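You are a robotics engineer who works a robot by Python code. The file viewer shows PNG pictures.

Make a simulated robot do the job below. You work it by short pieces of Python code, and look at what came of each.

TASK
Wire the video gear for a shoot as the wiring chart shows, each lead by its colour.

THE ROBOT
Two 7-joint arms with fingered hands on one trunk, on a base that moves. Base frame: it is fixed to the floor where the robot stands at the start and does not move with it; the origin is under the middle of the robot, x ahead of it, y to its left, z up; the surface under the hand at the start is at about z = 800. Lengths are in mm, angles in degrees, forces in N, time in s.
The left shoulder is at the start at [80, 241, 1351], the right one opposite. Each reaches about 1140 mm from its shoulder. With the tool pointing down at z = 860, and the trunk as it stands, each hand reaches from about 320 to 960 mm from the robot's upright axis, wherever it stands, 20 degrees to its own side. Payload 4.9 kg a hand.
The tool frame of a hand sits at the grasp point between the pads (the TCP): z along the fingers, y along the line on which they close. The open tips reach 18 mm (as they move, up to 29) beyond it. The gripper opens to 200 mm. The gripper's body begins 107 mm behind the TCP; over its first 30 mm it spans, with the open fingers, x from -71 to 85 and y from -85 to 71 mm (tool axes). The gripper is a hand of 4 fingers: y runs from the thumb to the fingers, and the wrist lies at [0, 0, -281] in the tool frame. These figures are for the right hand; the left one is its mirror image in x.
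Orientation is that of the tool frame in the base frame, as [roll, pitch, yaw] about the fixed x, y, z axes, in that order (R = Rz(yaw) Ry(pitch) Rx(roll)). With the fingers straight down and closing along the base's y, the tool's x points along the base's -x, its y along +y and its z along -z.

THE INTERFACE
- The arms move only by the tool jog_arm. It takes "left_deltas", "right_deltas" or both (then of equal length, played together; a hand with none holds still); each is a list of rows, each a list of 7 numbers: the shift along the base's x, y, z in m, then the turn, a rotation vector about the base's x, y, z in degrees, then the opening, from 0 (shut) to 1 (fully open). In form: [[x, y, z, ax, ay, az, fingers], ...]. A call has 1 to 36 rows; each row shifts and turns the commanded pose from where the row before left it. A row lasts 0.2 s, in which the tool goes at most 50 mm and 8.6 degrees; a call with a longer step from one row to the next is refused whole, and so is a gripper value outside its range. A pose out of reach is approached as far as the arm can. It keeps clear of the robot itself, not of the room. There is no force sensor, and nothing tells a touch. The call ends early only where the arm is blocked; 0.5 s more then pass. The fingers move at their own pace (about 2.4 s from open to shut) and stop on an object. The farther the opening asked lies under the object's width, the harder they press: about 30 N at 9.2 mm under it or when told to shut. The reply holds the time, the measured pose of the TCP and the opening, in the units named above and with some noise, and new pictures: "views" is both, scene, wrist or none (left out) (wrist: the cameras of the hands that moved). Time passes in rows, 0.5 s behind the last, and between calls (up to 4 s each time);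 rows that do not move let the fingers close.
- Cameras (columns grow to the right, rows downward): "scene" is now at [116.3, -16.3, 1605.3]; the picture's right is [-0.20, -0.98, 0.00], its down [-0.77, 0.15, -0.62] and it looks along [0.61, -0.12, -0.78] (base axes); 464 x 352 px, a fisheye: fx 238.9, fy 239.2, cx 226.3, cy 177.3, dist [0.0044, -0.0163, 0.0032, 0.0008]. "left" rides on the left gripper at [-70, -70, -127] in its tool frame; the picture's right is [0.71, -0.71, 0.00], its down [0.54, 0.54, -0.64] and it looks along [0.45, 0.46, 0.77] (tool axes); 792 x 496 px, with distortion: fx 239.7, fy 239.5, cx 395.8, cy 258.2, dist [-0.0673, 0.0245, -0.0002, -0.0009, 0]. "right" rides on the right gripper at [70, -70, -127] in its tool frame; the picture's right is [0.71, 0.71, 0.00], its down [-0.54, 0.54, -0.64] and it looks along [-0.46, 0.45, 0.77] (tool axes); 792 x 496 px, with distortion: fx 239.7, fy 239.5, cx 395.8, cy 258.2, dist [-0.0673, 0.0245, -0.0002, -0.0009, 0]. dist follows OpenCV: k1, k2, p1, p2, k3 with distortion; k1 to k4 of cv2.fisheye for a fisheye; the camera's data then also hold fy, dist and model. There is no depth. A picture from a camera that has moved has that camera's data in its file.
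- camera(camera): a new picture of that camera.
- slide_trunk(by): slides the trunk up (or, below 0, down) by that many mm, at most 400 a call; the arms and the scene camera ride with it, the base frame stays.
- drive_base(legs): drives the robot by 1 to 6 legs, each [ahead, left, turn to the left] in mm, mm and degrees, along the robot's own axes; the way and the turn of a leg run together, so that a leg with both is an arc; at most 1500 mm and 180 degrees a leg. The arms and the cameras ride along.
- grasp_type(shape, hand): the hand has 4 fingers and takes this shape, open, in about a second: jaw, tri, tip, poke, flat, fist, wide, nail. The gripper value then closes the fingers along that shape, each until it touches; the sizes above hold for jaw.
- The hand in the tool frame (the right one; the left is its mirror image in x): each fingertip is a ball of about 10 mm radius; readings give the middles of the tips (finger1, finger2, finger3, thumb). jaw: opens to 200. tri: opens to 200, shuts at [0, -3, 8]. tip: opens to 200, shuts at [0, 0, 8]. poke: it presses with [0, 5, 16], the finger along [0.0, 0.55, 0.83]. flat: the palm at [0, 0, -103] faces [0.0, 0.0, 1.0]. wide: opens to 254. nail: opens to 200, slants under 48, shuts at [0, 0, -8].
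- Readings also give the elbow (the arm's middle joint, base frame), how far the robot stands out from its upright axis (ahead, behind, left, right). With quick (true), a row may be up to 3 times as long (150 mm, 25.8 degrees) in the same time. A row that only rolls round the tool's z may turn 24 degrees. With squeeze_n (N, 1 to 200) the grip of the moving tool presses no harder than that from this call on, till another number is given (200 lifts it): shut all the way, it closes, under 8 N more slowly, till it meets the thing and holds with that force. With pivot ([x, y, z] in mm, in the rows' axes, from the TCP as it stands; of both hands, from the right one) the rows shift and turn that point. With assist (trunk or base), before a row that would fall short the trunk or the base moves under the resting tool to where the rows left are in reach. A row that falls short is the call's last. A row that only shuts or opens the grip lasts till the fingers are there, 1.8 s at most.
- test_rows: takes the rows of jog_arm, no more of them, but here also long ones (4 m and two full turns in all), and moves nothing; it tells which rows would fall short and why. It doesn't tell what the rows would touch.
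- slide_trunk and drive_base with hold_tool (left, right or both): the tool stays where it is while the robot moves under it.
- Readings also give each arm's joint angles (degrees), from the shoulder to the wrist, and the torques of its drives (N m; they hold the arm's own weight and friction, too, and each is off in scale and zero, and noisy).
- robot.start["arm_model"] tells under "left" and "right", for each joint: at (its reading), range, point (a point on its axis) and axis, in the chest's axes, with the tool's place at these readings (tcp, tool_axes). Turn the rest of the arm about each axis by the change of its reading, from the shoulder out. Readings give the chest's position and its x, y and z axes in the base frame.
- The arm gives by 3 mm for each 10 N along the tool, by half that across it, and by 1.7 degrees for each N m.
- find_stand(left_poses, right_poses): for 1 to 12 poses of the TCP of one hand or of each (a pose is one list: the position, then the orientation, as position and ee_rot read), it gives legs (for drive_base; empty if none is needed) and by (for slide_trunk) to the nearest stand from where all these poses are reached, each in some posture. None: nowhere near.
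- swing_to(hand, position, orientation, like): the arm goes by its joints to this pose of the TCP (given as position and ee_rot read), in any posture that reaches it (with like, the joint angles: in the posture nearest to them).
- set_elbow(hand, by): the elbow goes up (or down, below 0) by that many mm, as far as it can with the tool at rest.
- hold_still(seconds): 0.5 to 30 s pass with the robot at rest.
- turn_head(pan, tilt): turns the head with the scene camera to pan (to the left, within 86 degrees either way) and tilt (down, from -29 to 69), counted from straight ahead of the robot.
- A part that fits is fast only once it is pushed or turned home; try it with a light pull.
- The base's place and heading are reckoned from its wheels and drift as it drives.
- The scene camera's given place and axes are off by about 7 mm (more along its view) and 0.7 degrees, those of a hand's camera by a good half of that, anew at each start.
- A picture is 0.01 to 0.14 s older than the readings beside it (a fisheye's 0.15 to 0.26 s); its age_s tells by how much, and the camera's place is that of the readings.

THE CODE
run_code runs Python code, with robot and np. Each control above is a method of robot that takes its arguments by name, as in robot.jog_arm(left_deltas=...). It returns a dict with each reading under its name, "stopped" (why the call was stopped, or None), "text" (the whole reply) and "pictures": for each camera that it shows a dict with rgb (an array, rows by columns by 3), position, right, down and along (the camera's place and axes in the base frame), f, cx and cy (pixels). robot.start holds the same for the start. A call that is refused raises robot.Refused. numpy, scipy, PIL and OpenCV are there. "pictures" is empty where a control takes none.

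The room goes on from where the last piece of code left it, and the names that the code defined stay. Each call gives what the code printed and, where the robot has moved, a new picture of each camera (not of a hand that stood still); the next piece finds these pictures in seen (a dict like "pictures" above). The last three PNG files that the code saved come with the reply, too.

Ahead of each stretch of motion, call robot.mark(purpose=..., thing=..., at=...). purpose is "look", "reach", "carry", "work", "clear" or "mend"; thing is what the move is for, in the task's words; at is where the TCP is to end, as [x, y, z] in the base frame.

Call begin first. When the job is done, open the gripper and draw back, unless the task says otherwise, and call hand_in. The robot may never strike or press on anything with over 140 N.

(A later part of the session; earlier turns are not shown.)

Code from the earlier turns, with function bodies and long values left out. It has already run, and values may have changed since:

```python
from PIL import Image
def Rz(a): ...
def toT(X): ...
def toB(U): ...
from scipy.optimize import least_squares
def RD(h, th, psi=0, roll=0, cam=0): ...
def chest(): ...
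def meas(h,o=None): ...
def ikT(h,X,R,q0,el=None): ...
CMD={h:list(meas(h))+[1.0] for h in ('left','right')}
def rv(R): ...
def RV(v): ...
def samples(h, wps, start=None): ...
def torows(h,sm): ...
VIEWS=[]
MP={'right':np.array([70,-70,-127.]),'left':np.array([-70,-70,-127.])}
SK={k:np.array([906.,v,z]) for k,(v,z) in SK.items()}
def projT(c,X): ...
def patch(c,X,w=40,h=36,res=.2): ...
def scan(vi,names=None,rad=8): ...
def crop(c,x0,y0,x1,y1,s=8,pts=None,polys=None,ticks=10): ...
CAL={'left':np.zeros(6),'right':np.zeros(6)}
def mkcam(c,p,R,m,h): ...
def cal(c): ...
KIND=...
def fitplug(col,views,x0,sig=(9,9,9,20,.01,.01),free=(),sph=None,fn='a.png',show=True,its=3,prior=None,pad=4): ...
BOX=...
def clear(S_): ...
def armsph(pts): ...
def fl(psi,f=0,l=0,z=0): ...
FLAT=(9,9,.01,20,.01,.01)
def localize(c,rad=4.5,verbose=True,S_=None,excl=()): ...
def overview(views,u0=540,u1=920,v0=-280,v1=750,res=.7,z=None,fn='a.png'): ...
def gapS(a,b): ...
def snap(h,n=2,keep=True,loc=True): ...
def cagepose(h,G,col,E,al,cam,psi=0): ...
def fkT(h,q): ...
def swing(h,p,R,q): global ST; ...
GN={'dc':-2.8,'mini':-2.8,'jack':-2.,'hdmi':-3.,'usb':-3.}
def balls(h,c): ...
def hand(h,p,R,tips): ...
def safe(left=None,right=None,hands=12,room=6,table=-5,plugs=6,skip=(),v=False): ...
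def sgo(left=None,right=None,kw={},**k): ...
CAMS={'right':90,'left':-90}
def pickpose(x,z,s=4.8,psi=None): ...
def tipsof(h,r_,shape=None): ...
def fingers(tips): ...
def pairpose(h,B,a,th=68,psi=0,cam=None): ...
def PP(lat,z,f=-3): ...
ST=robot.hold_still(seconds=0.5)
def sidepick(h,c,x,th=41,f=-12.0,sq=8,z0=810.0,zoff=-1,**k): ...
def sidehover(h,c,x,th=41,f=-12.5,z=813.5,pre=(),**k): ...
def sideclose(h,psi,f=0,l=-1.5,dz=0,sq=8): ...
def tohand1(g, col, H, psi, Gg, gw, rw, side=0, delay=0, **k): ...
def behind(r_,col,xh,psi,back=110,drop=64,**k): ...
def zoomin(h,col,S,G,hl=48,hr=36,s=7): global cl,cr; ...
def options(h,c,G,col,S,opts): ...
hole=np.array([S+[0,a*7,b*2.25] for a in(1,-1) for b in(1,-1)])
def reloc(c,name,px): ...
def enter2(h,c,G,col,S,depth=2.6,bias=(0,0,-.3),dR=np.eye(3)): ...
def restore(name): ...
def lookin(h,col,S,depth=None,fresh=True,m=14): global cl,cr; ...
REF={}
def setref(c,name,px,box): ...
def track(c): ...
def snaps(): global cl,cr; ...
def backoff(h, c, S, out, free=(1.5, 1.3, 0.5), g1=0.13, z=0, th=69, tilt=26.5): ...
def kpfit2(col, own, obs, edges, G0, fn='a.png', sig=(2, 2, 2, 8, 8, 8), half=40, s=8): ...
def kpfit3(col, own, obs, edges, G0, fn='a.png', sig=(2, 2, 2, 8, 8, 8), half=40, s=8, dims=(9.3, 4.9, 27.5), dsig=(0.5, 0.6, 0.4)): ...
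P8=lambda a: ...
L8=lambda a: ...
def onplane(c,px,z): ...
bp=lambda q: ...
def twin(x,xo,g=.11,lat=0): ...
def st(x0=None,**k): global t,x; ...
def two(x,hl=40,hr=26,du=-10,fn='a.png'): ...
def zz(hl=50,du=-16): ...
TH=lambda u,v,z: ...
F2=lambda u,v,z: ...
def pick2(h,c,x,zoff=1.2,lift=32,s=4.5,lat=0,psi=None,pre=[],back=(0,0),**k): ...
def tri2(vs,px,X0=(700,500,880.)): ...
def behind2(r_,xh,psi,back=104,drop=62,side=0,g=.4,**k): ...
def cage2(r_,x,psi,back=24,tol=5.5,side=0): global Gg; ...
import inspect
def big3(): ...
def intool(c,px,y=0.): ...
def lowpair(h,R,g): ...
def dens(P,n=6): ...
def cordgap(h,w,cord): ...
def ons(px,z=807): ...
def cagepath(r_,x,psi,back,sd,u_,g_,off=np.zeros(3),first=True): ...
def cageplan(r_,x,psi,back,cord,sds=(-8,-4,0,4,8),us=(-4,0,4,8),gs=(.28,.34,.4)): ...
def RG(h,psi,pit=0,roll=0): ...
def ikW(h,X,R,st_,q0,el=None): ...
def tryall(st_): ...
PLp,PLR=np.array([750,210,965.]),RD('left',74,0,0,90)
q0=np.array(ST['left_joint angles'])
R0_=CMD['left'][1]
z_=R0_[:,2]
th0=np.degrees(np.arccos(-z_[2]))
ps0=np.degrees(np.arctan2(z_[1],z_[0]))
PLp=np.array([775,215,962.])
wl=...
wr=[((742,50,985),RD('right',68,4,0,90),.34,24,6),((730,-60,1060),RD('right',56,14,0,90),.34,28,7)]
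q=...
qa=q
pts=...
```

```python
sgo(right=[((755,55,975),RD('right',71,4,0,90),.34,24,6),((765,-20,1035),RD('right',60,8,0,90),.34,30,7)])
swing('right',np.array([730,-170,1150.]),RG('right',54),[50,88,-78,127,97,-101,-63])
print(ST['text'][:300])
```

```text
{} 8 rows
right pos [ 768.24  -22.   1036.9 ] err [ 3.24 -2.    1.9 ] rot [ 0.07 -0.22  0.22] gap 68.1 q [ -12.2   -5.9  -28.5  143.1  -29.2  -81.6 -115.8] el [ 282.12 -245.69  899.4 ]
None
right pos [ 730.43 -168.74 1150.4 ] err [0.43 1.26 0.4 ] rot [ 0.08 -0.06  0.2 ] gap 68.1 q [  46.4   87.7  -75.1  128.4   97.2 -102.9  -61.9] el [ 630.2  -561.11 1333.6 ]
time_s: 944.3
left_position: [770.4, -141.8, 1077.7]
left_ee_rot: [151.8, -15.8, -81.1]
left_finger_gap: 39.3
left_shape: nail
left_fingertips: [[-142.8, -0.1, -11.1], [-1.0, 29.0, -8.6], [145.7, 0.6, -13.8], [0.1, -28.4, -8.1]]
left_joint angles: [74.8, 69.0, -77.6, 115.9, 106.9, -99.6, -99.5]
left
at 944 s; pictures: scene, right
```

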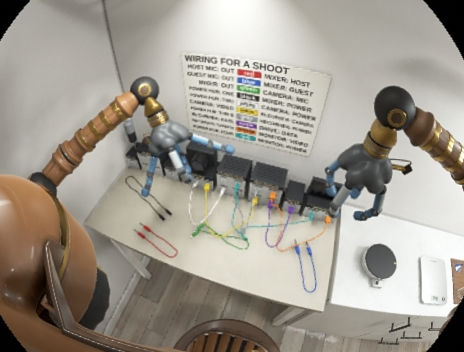

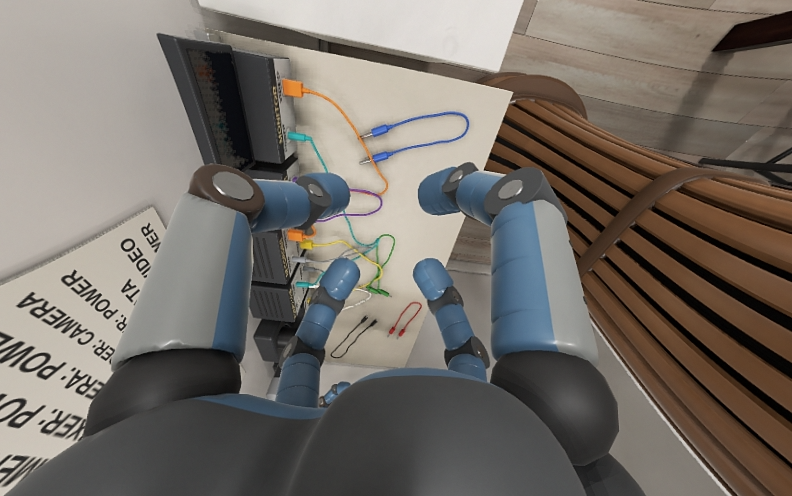

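```python
ST=robot.grasp_type(shape='jaw',hand='left');CMD['left'][2]=1.;print(ST['stopped'],ST['left_fingertips'])
ST=robot.grasp_type(shape='nail',hand='right');CMD['right'][2]=1.;print(ST['stopped'],ST['right_fingertips'])
CAMS['left']=90
wl=[((750,190,1050),RD('left',44,-72,0,172),.4,26,8),((770,70,1000),RD('left',60,-48,0,132),.4,26,8),((772,-70,965),RD('left',74,-26,0,90),.4,26,8)]
try: safe(left=wl,right=[(None,None,.46)],v=True)
except RuntimeError as e: print(e)
q=np.array(ST['left_joint angles'])
for p_,R_,g_ in samples('left',wl)[1::2]: q,e,pts=ikT('left',p_,R_,q,None);print(q.round(),pts[3].round(),(p_+R_@MP['left']).round())
```

```text
None [[-113.6, -0.1, 8.1], [-0.3, 107.4, 8.9], [111.6, -0.2, 7.8], [-0.3, -109.2, 9.8]]
None [[137.9, -0.3, -6.2], [0.0, 108.6, 8.7], [-136.8, -0.4, -5.8], [-0.1, -108.4, 8.7]]
{} 21 rows
left [  31.   69. -134.  118.  -30.  -92.  -95.    0.] [ 86.  74. -81. 140. 106. -32. 151.   0.]
right [  46.   87.  -75.  128.   97. -103.  -63.    0.] [  46.   87.  -75.  128.   97. -103.  -63.    0.]
[ 78.  62. -78. 121. 101. -92. -87.] [ 418.  601. 1138.] [ 735.  396. 1109.]
[ 82.  54. -80. 128.  92. -86. -74.] [ 388.  579. 1087.] [ 703.  359. 1085.]
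[ 86.  49. -85. 132.  84. -79. -61.] [ 362.  557. 1052.] [ 676.  316. 1061.]
[ 90.  44. -91. 135.  77. -73. -47.] [ 341.  532. 1022.] [ 654.  269. 1039.]
[ 94.  40. -98. 137.  67. -68. -33.] [321. 504. 995.] [ 636.  215. 1022.]
[  98.   37. -108.  139.   54.  -62.  -16.] [304. 478. 975.] [ 624.  157. 1010.]
[ 102.   33. -118.  140.   41.  -57.    1.] [288. 451. 957.] [ 616.   98. 1002.]
[ 104.   32. -129.  140.   25.  -49.   20.] [277. 433. 947.] [611.  38. 996.]
[ 105.   29. -139.  138.    6.  -45.   43.] [275. 409. 935.] [611. -21. 995.]
[ 103.   26. -145.  136.  -15.  -46.   69.] [285. 382. 923.] [615. -78. 997.]
at 946 s; pictures: scene, right, left
```

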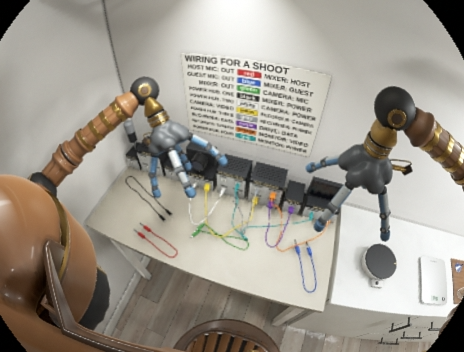

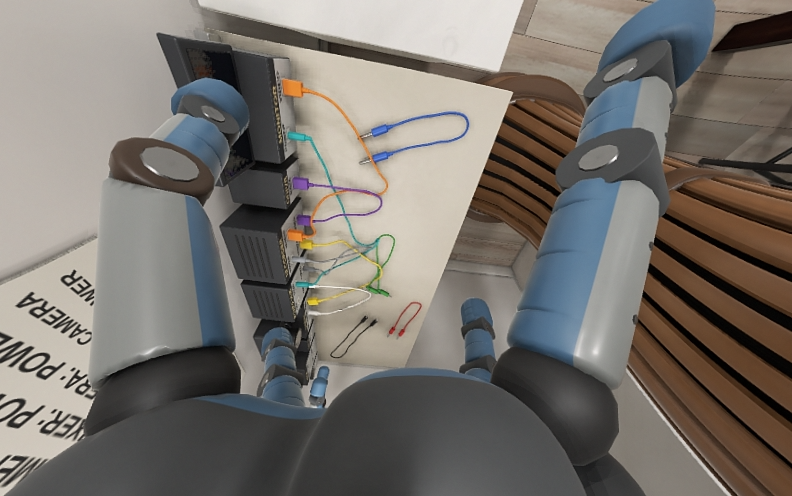

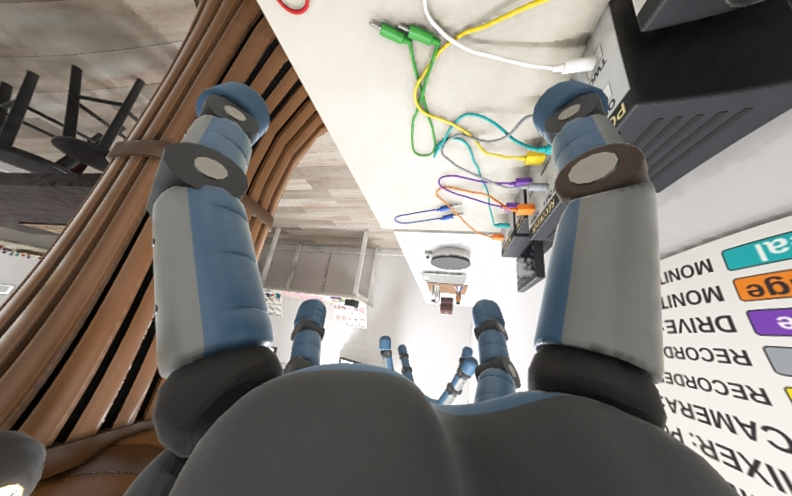

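```python
pT,RT=np.array([772,-70,965.]),RD('left',74,-26,0,90)
q1,e,pts=ikT('left',pT,RT,[-20,0,-25,130,-45,-45,95],903);print(q1.round(),e,pts[3].round())
so=np.r_[hand('right',*meas('right'),np.array(ST['right_fingertips'])),armsph(fkT('right',np.array(ST['right_joint angles']))[2])]
for qa in ([98,37,-108,139,54,-62,-16],[104,32,-129,140,25,-49,20],[103,26,-145,136,-15,-46,69]):
    qa=np.array(qa,float);print()
    for t_ in np.linspace(0,1,6):
        pp_,RR,pts=fkT('left',qa+(q1-qa)*t_);a_=np.r_[hand('left',pp_,RR,tipsof('left',50,'jaw')),armsph(pts)];print('  ',pp_.round(),RR[:,2].round(2),pts[3].round(),min((round(float(v_[0])),k) for k,v_ in clear(a_).items()),round(gapS(a_,so)[0]))
```

```text
[-25. -19.  -8. 134. -12. -42.  54.] 0.0013415757366136644 [200. 259. 905.]

   [ 769.   91. 1000.] [ 0.54 -0.66 -0.53] [301. 481. 976.] (97, 'rec') 140
   [ 845.    5. 1122.] [ 0.68 -0.69 -0.26] [394. 395. 940.] (104, 'back') 20
   [ 868.  -54. 1191.] [ 0.75 -0.65 -0.06] [411. 290. 913.] (85, 'back') -23
   [ 862.  -88. 1171.] [ 0.82 -0.58 -0.02] [360. 213. 897.] (97, 'back') -7
   [ 827.  -99. 1078.] [ 0.86 -0.5  -0.13] [274. 200. 894.] (103, 'screen') 9
   [772. -70. 965.] [ 0.86 -0.42 -0.28] [200. 259. 905.] (111, 'table') 86

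   [770.  18. 985.] [ 0.7  -0.6  -0.39] [277. 436. 948.] (95, 'rec') 116
   [ 834.  -47. 1120.] [ 0.77 -0.63 -0.13] [369. 364. 922.] (122, 'back') 18
   [ 850.  -90. 1197.] [ 0.8  -0.59  0.04] [389. 271. 905.] (106, 'back') -14
   [ 845. -111. 1182.] [ 0.84 -0.54  0.04] [343. 204. 895.] (117, 'back') -9
   [ 817. -111. 1086.] [ 0.87 -0.49 -0.1 ] [265. 197. 894.] (112, 'screen') -1
   [772. -70. 965.] [ 0.86 -0.42 -0.28] [200. 259. 905.] (111, 'table') 86

   [772. -47. 971.] [ 0.84 -0.46 -0.29] [284. 386. 925.] (104, 'rec') 97
   [ 825.  -97. 1101.] [ 0.86 -0.5  -0.07] [358. 321. 908.] (116, 'screen') -2
   [ 838. -127. 1174.] [ 0.87 -0.5   0.05] [368. 243. 899.] (126, 'back') -10
   [ 831. -136. 1160.] [ 0.88 -0.47  0.03] [324. 191. 894.] (134, 'back') -8
   [ 806. -122. 1073.] [ 0.88 -0.46 -0.11] [254. 195. 895.] (118, 'screen') 11
   [772. -70. 965.] [ 0.86 -0.42 -0.28] [200. 259. 905.] (111, 'table') 86
at 946 s; pictures: none, as the robot has not moved
```

```python
wl=[((748,265,1060),RD('left',42,-68,0,175),.4,22,8),((772,240,1015),RD('left',57,-42,0,135),.4,22,8),((790,170,975),RD('left',72,-16,0,90),.4,22,8)]
robot.mark(purpose='reach',thing='red lead (left hand now takes over and inserts)',at=toB(np.array([772,-70,965.])).tolist())
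sgo(left=wl,right=[(None,None,.46)],v=True)
```

```text
{} 21 rows
left [  77.   69. -138.  118.  -35.  -93.  -96.    0.] [100.  74. -80. 141. 106. -25. 140.   0.]
right [  46.   87.  -75.  128.   97. -103.  -63.    0.] [  46.   87.  -75.  128.   97. -103.  -63.    0.]
left pos [791.53 168.85 977.  ] err [ 1.53 -1.15  2.  ] rot [ 0.06 -0.06 -0.12] gap 80.2 q [ 106.8   48.8 -136.1  140.4  -16.5  -40.9   95.7] el [ 233.68  532.36 1033.3 ]
right pos [ 730.33 -169.16 1150.3 ] err [0.33 0.84 0.3 ] rot [ 0.08 -0.06  0.2 ] gap 90.5 q [  46.5   87.1  -76.1  128.5   96.2 -102.6  -62.1] el [ 625.77 -562.47 1336.2 ]
at 951 s; pictures: scene, right, left
```

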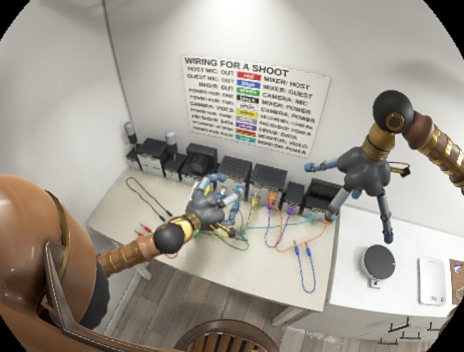

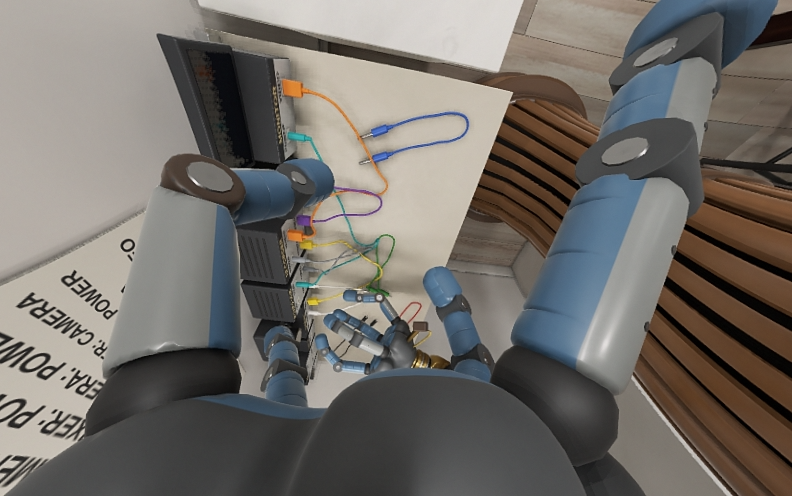

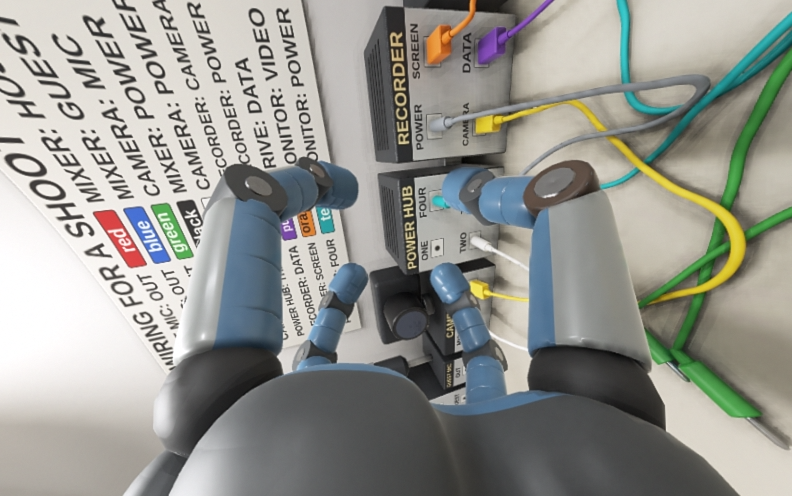

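```python
ST=robot.drive_base(legs=[[18,100,26]],hold_tool='left');print(ST['stopped']);print(ST['text'][:1400])
for hh in CMD: p_,R_=meas(hh);print(hh,p_,rv(R_@CMD[hh][1].T),toT(ST[hh+'_elbow']))
print(toT(chest()[0]))
```

```text
None
time_s: 955.5
left_position: [764.7, -266.2, 975.9]
left_ee_rot: [114.3, 42.2, 59.6]
left_finger_gap: 80.2
left_shape: jaw
left_fingertips: [[-50.0, -0.4, 7.3], [0.4, 50.0, 8.3], [50.3, -1.1, 8.0], [-0.3, -50.0, 8.0]]
left_joint angles: [62.6, 22.0, -116.8, 126.4, -9.5, -48.0, 74.3]
left_joint torques: [2.27, 3.72, 6.78, 11.47, -0.98, 1.52, 0.05]
left_elbow: [438.5, 296.9, 925.4]
right_position: [721.2, -238.6, 1150.7]
right_ee_rot: [180.0, 0.0, -131.2]
right_finger_gap: 90.5
right_shape: nail
right_fingertips: [[145.7, -0.5, -13.1], [-0.5, 54.9, 8.6], [-140.4, -0.3, -7.7], [0.5, -55.6, 9.4]]
right_joint angles: [46.5, 87.2, -76.0, 128.6, 96.3, -102.6, -62.1]
right_joint torques: [0.96, 35.02, 13.0, -1.58, -0.12, 0.32, -0.27]
right_elbow: [581.7, -616.4, 1336.7]
trunk travel left (down, up): [-367.0, 473.0]
robot x, y, heading: [222.2, -41.9, -5.8]
stands out: [616.0, 300.0, 441.0, 621.0]
chest position: [225.4, -43.0, 1349.0]
chest axes: [[0.9951, -0.0986, -0.0036], [0.0986, 0.9951, 0.0008], [0.0035, -0.0011, 1.0]]
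head pan, tilt: [19.9, 47.9]
left [792.87 164.29 975.9 ] [ 0.06 -0.28 -0.42] [223.79 479.95 925.4 ]
right [ 741.37  165.63 1150.7 ] [ 0.   0.  25.7] [ 815.68 -230.18 1336.7 ]
[ 215.49   78.86 1349.  ]
at 956 s; pictures: scene, right, left
```

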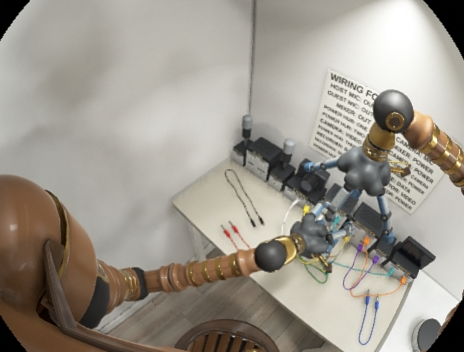

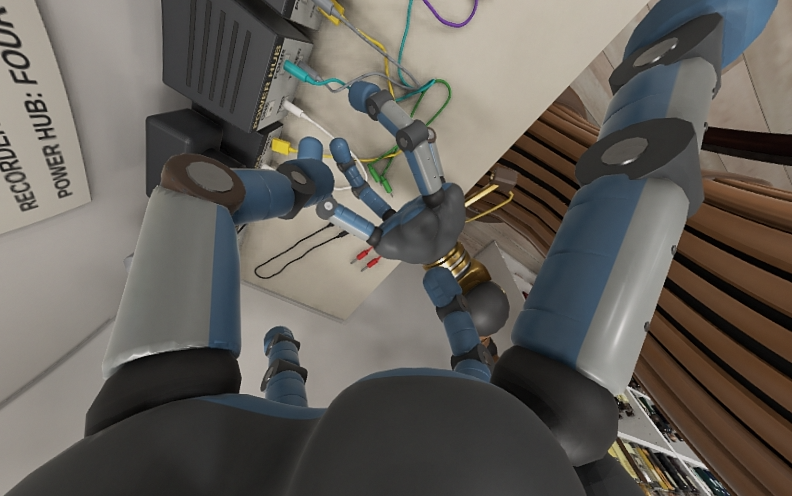

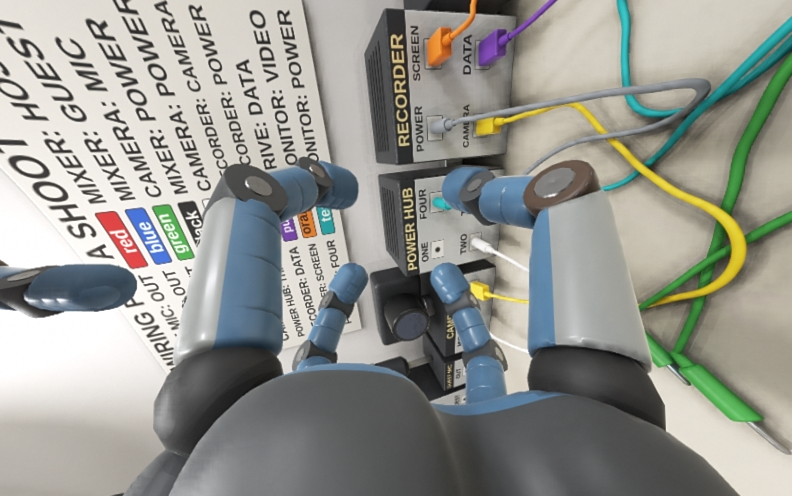

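```python
CMDold={k:list(v_) for k,v_ in CMD.items()}
for hh in CMD: p_,R_=meas(hh);CMD[hh]=[p_,R_,CMD[hh][2]]
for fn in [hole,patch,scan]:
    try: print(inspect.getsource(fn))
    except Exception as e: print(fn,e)
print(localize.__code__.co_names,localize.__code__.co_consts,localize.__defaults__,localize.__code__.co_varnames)
cl=snap('left',4);cr=snap('right',4);print(cl.get('ob'),cr.get('ob'))
X_=np.array(list(SK.values()))
Image.fromarray(crop(cal(cl),370,20,530,420,3,pts=projT(cal(cl),X_),ticks=20)).save('a.png')
Image.fromarray(crop(cal(cr),200,0,400,280,5,pts=projT(cal(cr),X_),ticks=20)).save('b.png')
```

```text
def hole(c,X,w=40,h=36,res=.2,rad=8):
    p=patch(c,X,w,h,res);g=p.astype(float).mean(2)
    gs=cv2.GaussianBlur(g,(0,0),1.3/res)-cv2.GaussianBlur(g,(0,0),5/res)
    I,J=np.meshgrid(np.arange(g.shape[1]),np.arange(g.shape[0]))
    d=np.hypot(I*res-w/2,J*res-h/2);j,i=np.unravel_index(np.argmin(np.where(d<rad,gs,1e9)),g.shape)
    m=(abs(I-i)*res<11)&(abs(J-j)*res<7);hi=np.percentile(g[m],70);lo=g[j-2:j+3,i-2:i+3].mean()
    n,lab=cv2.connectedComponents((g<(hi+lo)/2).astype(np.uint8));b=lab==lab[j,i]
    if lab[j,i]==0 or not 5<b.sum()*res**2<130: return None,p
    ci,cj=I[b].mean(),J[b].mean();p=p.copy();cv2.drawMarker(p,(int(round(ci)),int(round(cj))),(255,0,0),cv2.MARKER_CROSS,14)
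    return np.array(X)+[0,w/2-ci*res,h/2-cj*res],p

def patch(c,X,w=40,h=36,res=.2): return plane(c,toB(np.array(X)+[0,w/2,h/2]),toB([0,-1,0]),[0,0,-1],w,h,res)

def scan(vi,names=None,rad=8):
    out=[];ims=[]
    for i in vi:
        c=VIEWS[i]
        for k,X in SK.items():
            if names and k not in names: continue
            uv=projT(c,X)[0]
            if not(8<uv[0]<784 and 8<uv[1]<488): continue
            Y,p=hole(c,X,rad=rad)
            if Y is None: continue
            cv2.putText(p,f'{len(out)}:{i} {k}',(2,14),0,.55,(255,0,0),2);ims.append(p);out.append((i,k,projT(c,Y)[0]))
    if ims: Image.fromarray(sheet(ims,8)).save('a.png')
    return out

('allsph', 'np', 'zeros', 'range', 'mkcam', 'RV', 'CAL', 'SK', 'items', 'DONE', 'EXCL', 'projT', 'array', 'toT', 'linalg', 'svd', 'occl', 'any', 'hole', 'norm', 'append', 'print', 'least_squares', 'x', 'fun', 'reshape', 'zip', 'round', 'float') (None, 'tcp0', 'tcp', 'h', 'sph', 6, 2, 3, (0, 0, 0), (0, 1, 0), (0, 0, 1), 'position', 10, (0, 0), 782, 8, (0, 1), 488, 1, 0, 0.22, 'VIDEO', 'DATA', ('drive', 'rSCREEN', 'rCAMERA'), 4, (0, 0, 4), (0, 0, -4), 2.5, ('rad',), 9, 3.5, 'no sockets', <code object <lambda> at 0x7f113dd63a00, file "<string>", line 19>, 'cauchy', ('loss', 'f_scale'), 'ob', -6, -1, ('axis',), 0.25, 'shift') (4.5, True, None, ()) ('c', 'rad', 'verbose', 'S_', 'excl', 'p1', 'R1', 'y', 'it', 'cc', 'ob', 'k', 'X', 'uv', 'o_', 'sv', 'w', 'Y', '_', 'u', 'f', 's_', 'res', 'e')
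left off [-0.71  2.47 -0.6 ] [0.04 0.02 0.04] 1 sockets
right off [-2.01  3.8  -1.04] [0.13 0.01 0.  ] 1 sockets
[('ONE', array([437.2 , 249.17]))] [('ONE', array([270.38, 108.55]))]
at 956 s; pictures: a.png, b.png
```

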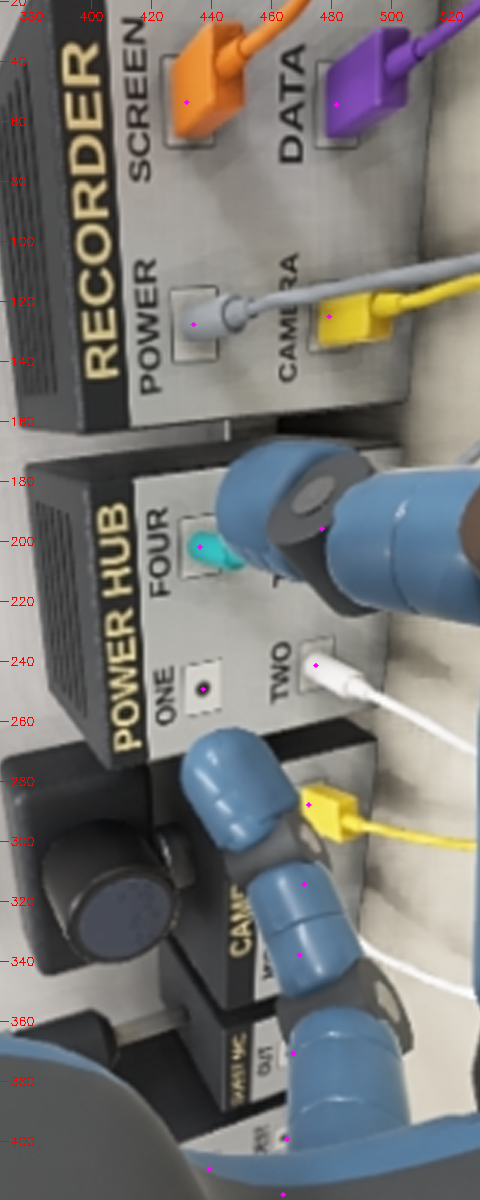

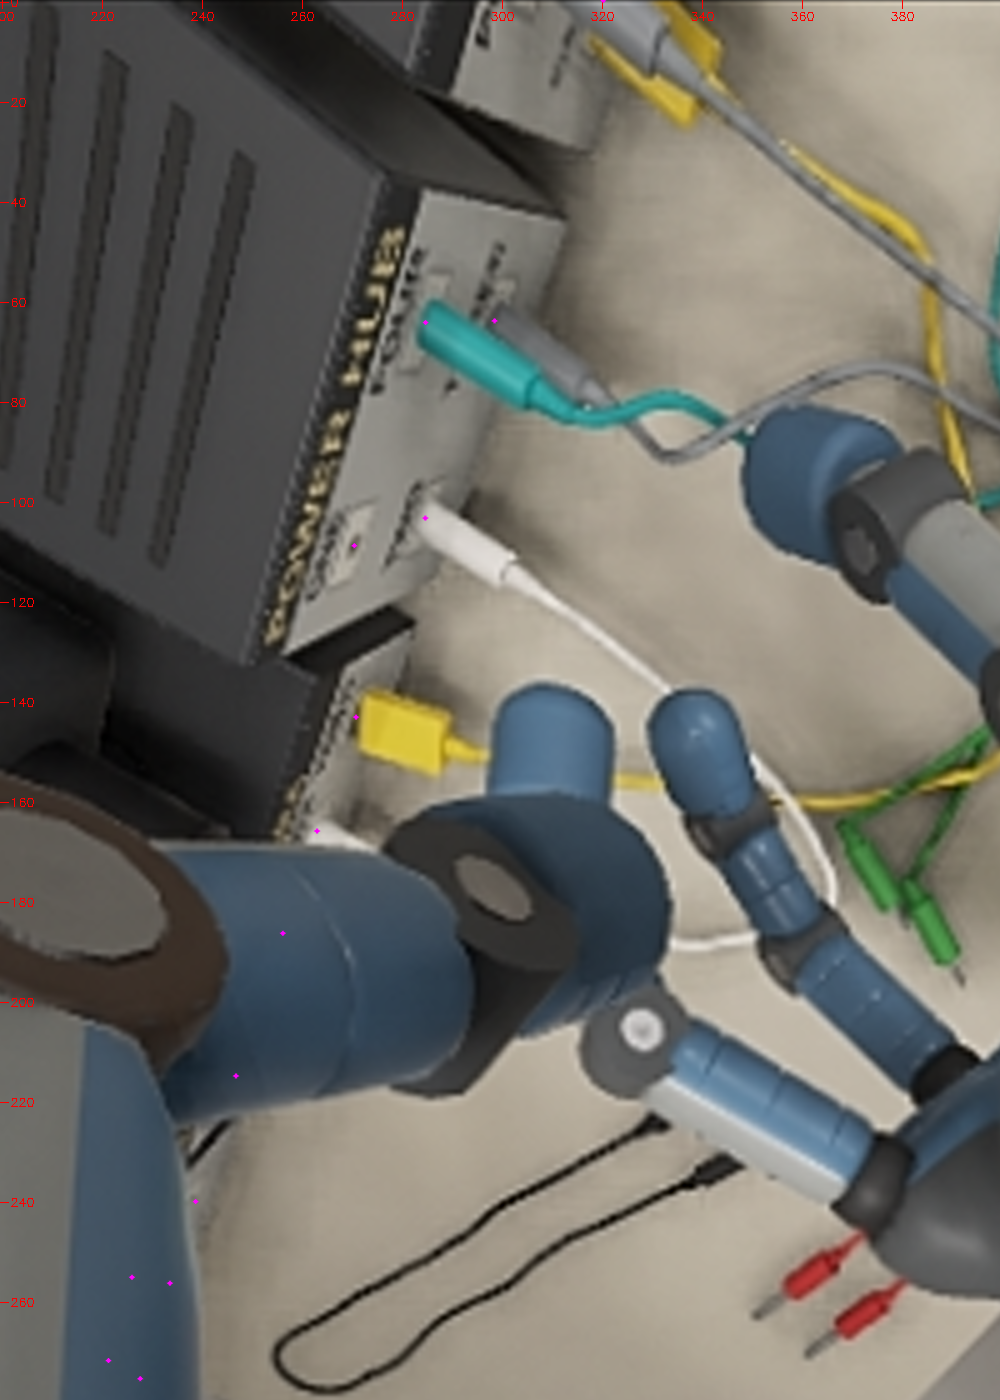

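```python
q0=np.array(ST['left_joint angles']);so=np.r_[hand('right',*meas('right'),np.array(ST['right_fingertips'])),armsph(fkT('right',np.array(ST['right_joint angles']))[2])]
for tg,Rt,like in (((790,170,977),RD('left',72,-16,0,90),[0,-5,-50,126,0,-45,50]),((760,200,965),RD('left',74,0,0,90),[20,-12,-55,126,10,-35,30])):
    q1,e,pts=ikT('left',np.array(tg,float),Rt,like,None);print(q1.round(),e,pts[3].round())
    for t_ in np.linspace(0,1,6):
        pp_,RR,pts=fkT('left',q0+(q1-q0)*t_);a_=np.r_[hand('left',pp_,RR,tipsof('left',50,'jaw')),armsph(pts)];print('  ',pp_.round(),RR[:,2].round(2),pts[3].round(),min((round(float(v_[0])),k) for k,v_ in clear(a_).items()),round(gapS(a_,so)[0]))
for tg,Rt in (((650,480,960),RD('left',76,5,0,90)),((757,560,1014),RD('left',90,10,0,90)),((840,611,850),RD('left',78,0,0,90)),((840,691,850),RD('left',78,6,0,90))):
    for el in (920,1000,1080,1160):
        q1,e,pts=ikT('left',np.array(tg,float),Rt,[95,40,-125,126,-10,-30,80],el);print(tg,q1.round(),round(e,1),pts[3].round())
w=[((700,330,965),RD('left',76,0,0,90),.4,45),((650,480,960),RD('left',76,5,0,90),.4,45),((700,550,1000),RD('left',88,10,0,90),.4,45),((757,560,1014),RD('left',90,10,0,90),.4,45),((840,611,850),RD('left',78,0,0,90),.4,45),((840,691,850),RD('left',78,6,0,90),.4,45)]
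print(robot.test_rows(left_deltas=torows('left',samples('left',w)))['text'][:500])
```

```text
[  5. -10. -39. 126.   7. -48.  32.] 4.520799933824304e-05 [153. 283. 903.]
   [789. 162. 979.] [ 0.91 -0.27 -0.3 ] [222. 478. 928.] (98, 'hub') 60
   [ 818.  145. 1040.] [ 0.93 -0.28 -0.22] [246. 429. 916.] (88, 'hub') 14
   [ 831.  139. 1072.] [ 0.94 -0.29 -0.18] [249. 379. 908.] (102, 'hub') -13
   [ 832.  142. 1070.] [ 0.94 -0.28 -0.18] [232. 334. 903.] (100, 'hub') -11
   [ 818.  152. 1036.] [ 0.93 -0.27 -0.23] [199. 301. 901.] (85, 'hub') 15
   [790. 170. 977.] [ 0.91 -0.26 -0.31] [153. 283. 903.] (97, 'hub') 59
[ 22. -25. -53. 128. -14. -37.  38.] 0.00011164713108688149 [ 90. 184. 934.]
   [789. 162. 979.] [ 0.91 -0.27 -0.3 ] [222. 478. 928.] (98, 'hub') 60
   [ 819.  146. 1052.] [ 0.95 -0.25 -0.17] [235. 408. 911.] (95, 'hub') 9
   [ 830.  150. 1089.] [ 0.97 -0.2  -0.1 ] [227. 338. 903.] (117, 'hub') -18
   [ 827.  165. 1084.] [ 0.99 -0.13 -0.1 ] [198. 274. 904.] (115, 'hub') -12
   [ 805.  183. 1040.] [ 0.99 -0.06 -0.16] [151. 222. 914.] (102, 'hub') 15
   [760. 200. 965.] [ 0.96 -0.   -0.28] [ 90. 184. 934.] (111, 'table') 82
(650, 480, 960) [ 107.   50. -139.  136.  -25.  -31.  102.] 0.4 [ -16.  584. 1036.]
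(650, 480, 960) [ 107.   50. -139.  136.  -25.  -31.  102.] 0.1 [ -16.  584. 1036.]
(650, 480, 960) [  97.   57. -139.  136.  -36.  -37.  120.] 0.0 [  14.  648. 1080.]
(650, 480, 960) [  81.   69. -141.  136.  -46.  -50.  142.] 0.0 [  93.  726. 1160.]
(757, 560, 1014) [ 107.   29. -123.  123.  -13.  -18.   82.] 0.1 [ 71. 501. 949.]
(757, 560, 1014) [  94.   41. -121.  123.  -41.  -25.  119.] 0.0 [  73.  590. 1000.]
(757, 560, 1014) [  82.   56. -124.  123.  -53.  -39.  143.] 0.0 [ 108.  681. 1080.]
(757, 560, 1014) [  72.   68. -129.  123.  -55.  -52.  157.] 0.0 [ 163.  735. 1159.]
(840, 611, 850) [ 84.  16. -88.  93.  67. -25.  -7.] 0.0 [178. 462. 921.]
(840, 611, 850) [  77.   40. -107.   93.   -4.   -5.   88.] 0.0 [ 161.  610. 1000.]
(840, 611, 850) [  68.   55. -118.   93.  -66.  -18.  166.] 0.0 [ 195.  687. 1079.]
(840, 611, 850) [  65.   60. -122.   94.  -66.  -23.  172.] 0.6 [ 213.  705. 1106.]
(840, 691, 850) [ 71.  15. -69.  88.  67. -26. -10.] 0.0 [203. 463. 921.]
(840, 691, 850) [  76.   40. -101.   88.    7.   -4.   77.] 0.0 [ 166.  611. 1000.]
(840, 691, 850) [  69.   55. -115.   88.  -67.  -17.  169.] 0.0 [ 190.  688. 1079.]
(840, 691, 850) [  68.   58. -117.   88.  -67.  -20.  172.] 0.8 [ 197.  698. 1094.]
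every row is in reach
left fingertips at the last pose, as now bent (base frame): [[1074.0, 125.0, 883.0], [1104.0, 189.0, 883.0], [1091.0, 195.0, 814.0], [1061.0, 131.0, 814.0]]
at 956 s; pictures: scene
```

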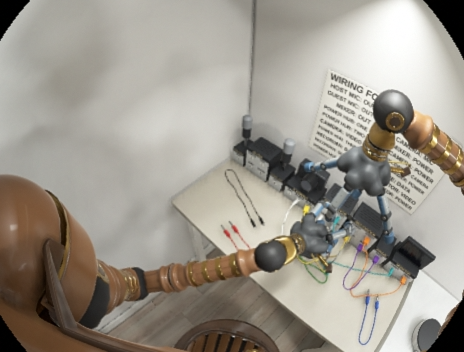

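```python
wr=[((700,320,1165),RG('right',80),.46,40),((630,470,1140),RG('right',80),.46,36)]
robot.mark(purpose='reach',thing='red lead',at=toB(np.array([600,460,812.])).tolist())
sgo(right=wr)
so=np.r_[hand('right',*meas('right'),np.array(ST['right_fingertips'])),armsph(fkT('right',np.array(ST['right_joint angles']))[2])]
tg,Rt=np.array([780,190,970.]),RD('left',73,-8,0,90)
q1,e,pts=ikT('left',tg,Rt,[0,-8,-35,126,5,-45,32],None);print(q1.round(),e,pts[3].round());gs_=[]
for t_ in np.linspace(0,1,7):
    pp_,RR,pts=fkT('left',q0+(q1-q0)*t_);a_=np.r_[hand('left',pp_,RR,tipsof('left',50,'jaw')),armsph(pts)];gs_.append(min(gapS(a_,so)[0],min(v_[0] for v_ in clear(a_).values())))
print(np.round(gs_));assert min(gs_)>25
swing('left',tg,Rt,q1)
cl=snap('left',4);cr=snap('right',4);print(cl.get('ob'),cr.get('ob'))
```

```text
{} 10 rows
right pos [ 628.71  470.9  1140.7 ] err [-1.29  0.9   0.7 ] rot [-0.02 -0.1  -0.3 ] gap 90.5 q [  4.6  93.2 -83.7  98.5  93.8 -95.7 -50.2] el [ 790.76   93.8  1378.  ]
[ -1. -13. -36. 127.  -7. -43.  44.] 2.680207158494527e-05 [130. 281. 905.]
[ 87.  70.  68.  71.  76.  88. 108.]
None
left pos [780.17 189.2  969.6 ] err [ 0.17 -0.8  -0.4 ] rot [-0.25 -0.02 -0.21] gap 80.2 q [ -1.  -13.2 -35.7 127.5  -6.6 -43.4  43.3] el [126.38 279.35 902.6 ]
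left off [-1.26  1.46 -0.64] [-0.21  0.04 -0.13] 6 sockets
right off [-3.34  2.26 -0.08] [ 0.14 -0.02 -0.18] 4 sockets
[('mHOST', array([444.44, 376.5 ])), ('mGUEST', array([446.69, 360.1 ])), ('mPOWER', array([421.01, 384.01])), ('mOUT', array([421.72, 367.94])), ('gmic', array([450.25, 334.25])), ('ONE', array([427.29, 214.26]))] [('mHOST', array([194.76, 106.58])), ('mGUEST', array([199.59,  65.98])), ('mPOWER', array([168.1 , 112.17])), ('mOUT', array([170.1 ,  65.74]))]
at 963 s; pictures: scene, right, left
```

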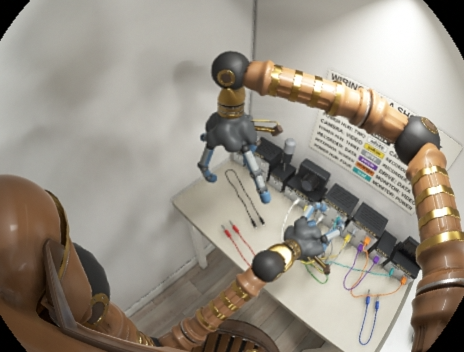

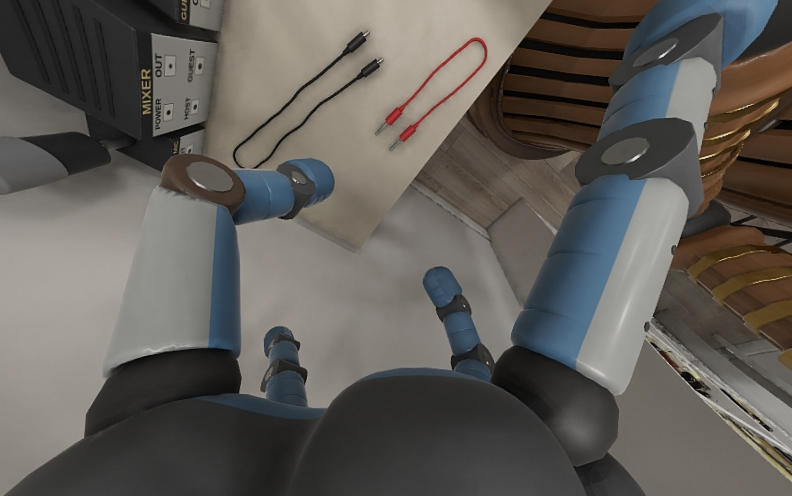

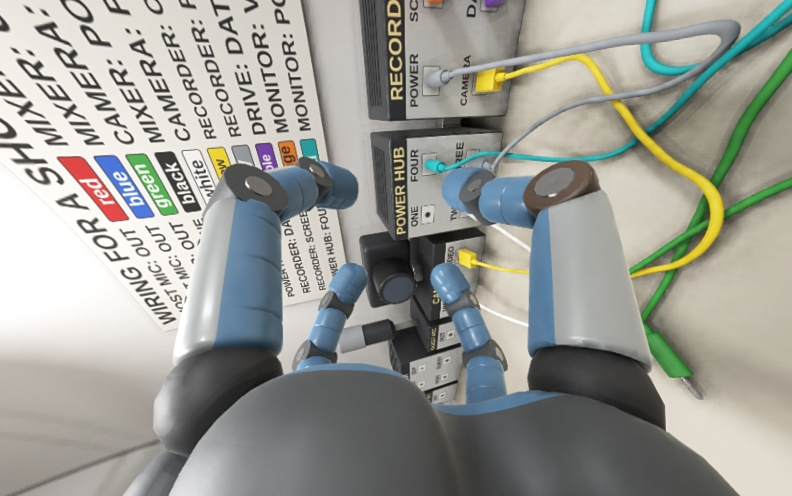

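```python
vs_=VIEWS[-4:];print([(v_['h'],len(v_['ob'])) for v_ in vs_]);C0=np.array([904,450,0.])
def fsh(y,vs):
    r=[]
    for i,c in enumerate(vs):
        p0,R0=c['tcp0'];e=y[4+6*i:10+6*i];cc=mkcam(c,p0+e[:3],RV(e[3:])@R0,CAL[c['h']],c['h'])
        X=np.array([SK[k] for k,_ in c['ob']]);X=(X-C0)@Rz(y[3]).T+C0+y[:3]
        r+=[((projT(cc,X)-np.array([u for _,u in c['ob']]))/.3).ravel(),e/[.8,.8,.8,.1,.1,.1]]
    return np.concatenate(r+[y[:4]/[10,10,1,1]])
s_=least_squares(fsh,np.zeros(4+6*len(vs_)),args=(vs_,),loss='soft_l1');print(s_.x[:4],np.sqrt(np.diag(np.linalg.inv(s_.jac.T@s_.jac)))[:4],np.abs(s_.fun).max())
overview([cr],u0=520,u1=920,v0=230,v1=780,res=.4,fn='a.png');
```

```text
[('left', 1), ('right', 1), ('left', 6), ('right', 4)]
[ 1.48 -2.72  0.45 -0.19] [0.72 0.71 0.68 0.15] 1.8269359894262744
at 963 s; pictures: a.png
```

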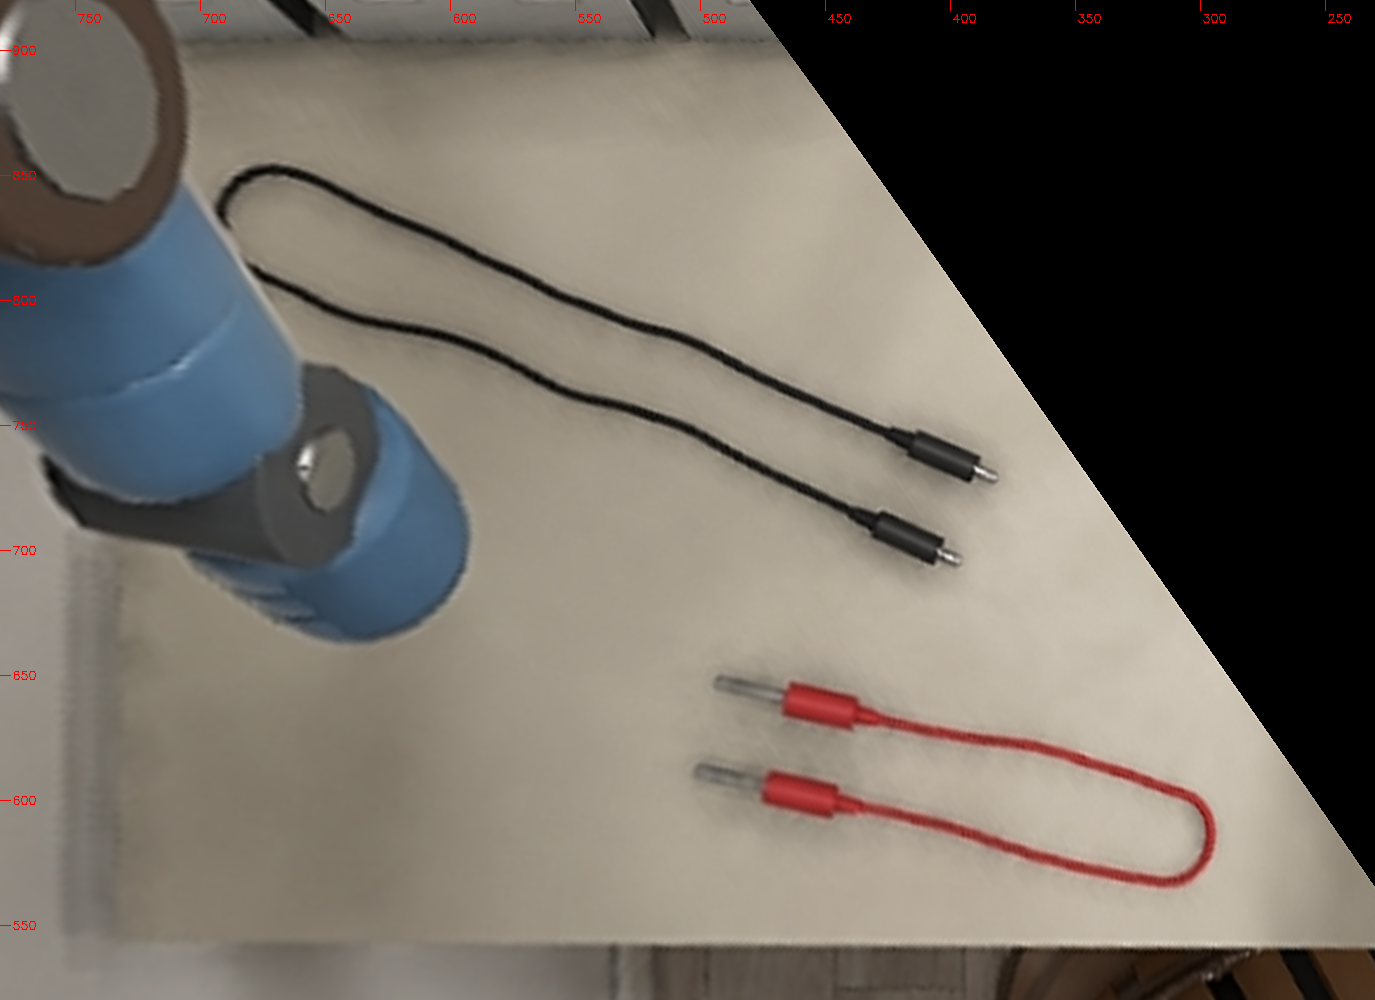

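```python
sh=np.array([1.5,-2.7,.2])
for k in SK: SK[k]=(np.array(SK[k])-C0)@Rz(-.15).T+C0+sh
for k in BOX: b=BOX[k];BOX[k]=(b[0]+1.5,b[1]+1.5,b[2]-2.7,b[3]-2.7,b[4],b[5])
GIV='right'
def RN(psi,pit=0,roll=0): return RG(GIV,psi,pit,roll)
def giverG(col,s=4.8): return (np.array([(s-13.85)*(1 if GIV=='left' else -1),0,GN[KIND[col]]]),RG(GIV,0).T)
def prepose(h,G,col,S,al,d=12,psi=0): return cagepose(h,G,col,S-[d,0,0],al,CAMS[h],psi)
col='red';h='left';REF.clear()
Rn=RN(78,0,5);tt=tipsof('right',55.5)[3];print(tt,Rn@tt);TH=lambda u,v,z:np.array([u,v,z])-Rn@tt
sgo(right=[(TH(635,455,960),Rn,.46,40),(TH(623,452,880),Rn,.46,28),(TH(622,453,848),Rn,.46,16)],v=True);cr=snap('right',3)
xi=fitplug(col,[cr],[639.5,449,808.2,78,0,0],sig=FLAT,fn='a.png');xo=fitplug(col,[cr],[604.5,457.5,808.2,78,0,0],sig=FLAT,fn='b.png');print(xi,xo,balls('right',cr))
```

```text
[  0.  -55.5   8. ] [ 53.4  -11.35 -12.81]
{} 11 rows
right [  -6.   93. -125.   96.   94.  -91.  -51.    0.] [  5.  96. -88. 100.  98. -51. -46.   0.]
right pos [565.37 466.33 860.7 ] err [-3.23  1.98 -0.11] rot [-0.06 -0.29 -0.  ] gap 90.5 q [   2.8   73.7 -101.    96.4   75.7  -78.2  -46.8] el [ 763.34   95.81 1219.2 ]
no sockets
right off [-3.55  2.05 -0.55] [-0.14 -0.3   0.01] 0 sockets
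[639.35 448.84 808.2   76.7   -0.    -0.  ] [604.83 457.16 808.2   76.33  -0.    -0.  ] [[536.31 323.57 873.47]
 [510.94 478.4  856.17]
 [595.13 603.55 867.72]
 [618.39 454.54 846.35]]
at 966 s; pictures: scene, right, a.png, b.png
```

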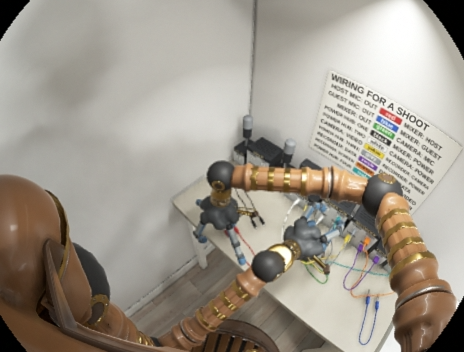

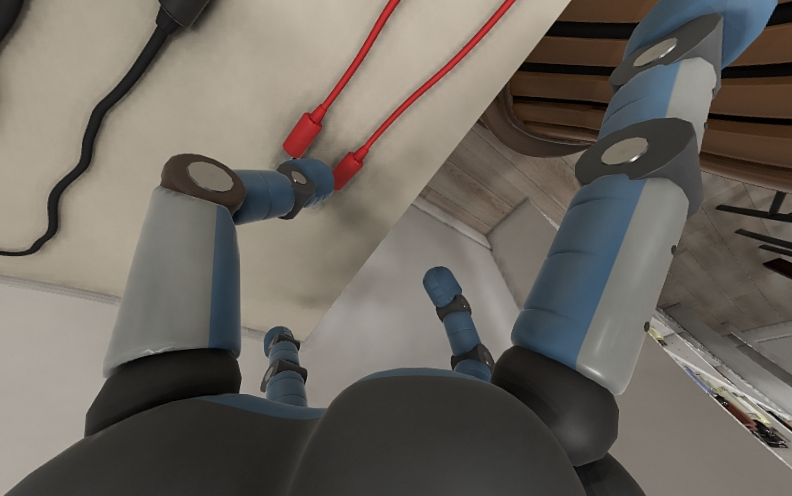

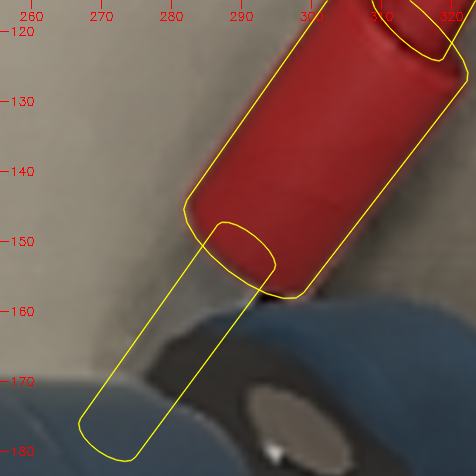

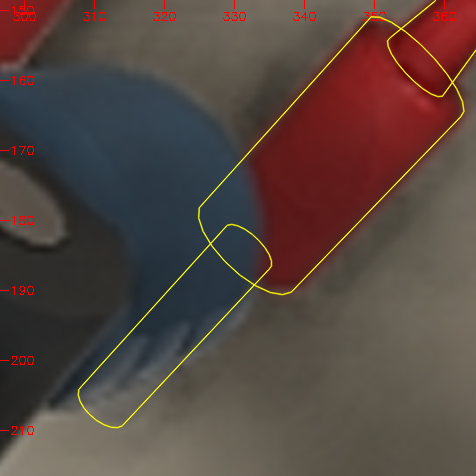

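```python
o_=np.array([2.8,-1.3,1.3]);a=np.array([622,452.5,812.8])+o_;b=a+fl(77,-1,-36,0)
robot.mark(purpose='work',thing='inner red plug, slid aside',at=toB(TH(*b)).tolist())
ph,Rk=pickpose(xo,838)
w=[(TH(*(a+[0,0,14])),Rn,.46,11),(TH(*a),Rn,.46,7),(TH(*b),Rn,.46,8),(TH(*(b+[-3,0,22])),Rn,.46,11),(ph+o_+[0,0,6],Rk,.12,8),(None,None,.12),(ph+o_,Rk,.12,8)]
sgo(right=w);cr=snap('right',3)
xo=fitplug(col,[cr],xo,sig=FLAT,fn='a.png');print(xo,ST['right_fingertips'])
overview([cr],u0=530,u1=780,v0=280,v1=560,res=.3,fn='b.png');
```

```text
{'r:table': (2.5, 8, 54)} 16 rows
right pos [607.64 467.16 840.7 ] err [-2.13  2.5   1.4 ] rot [ 0.41  0.   -0.13] gap 28.2 q [   2.9   74.1 -103.1   93.4   72.5  -78.1  -46.9] el [ 764.13   91.96 1217.7 ]
no sockets
right off [-3.24  2.58  0.33] [ 0.4  -0.07 -0.04] 0 sockets
[604.06 457.33 808.2   76.91  -0.    -0.  ] [[145.7, -0.5, -13.1], [0.3, 22.6, -8.0], [-140.4, -0.3, -7.7], [-0.4, -25.2, -7.8]]
at 969 s; pictures: scene, right, a.png, b.png
```

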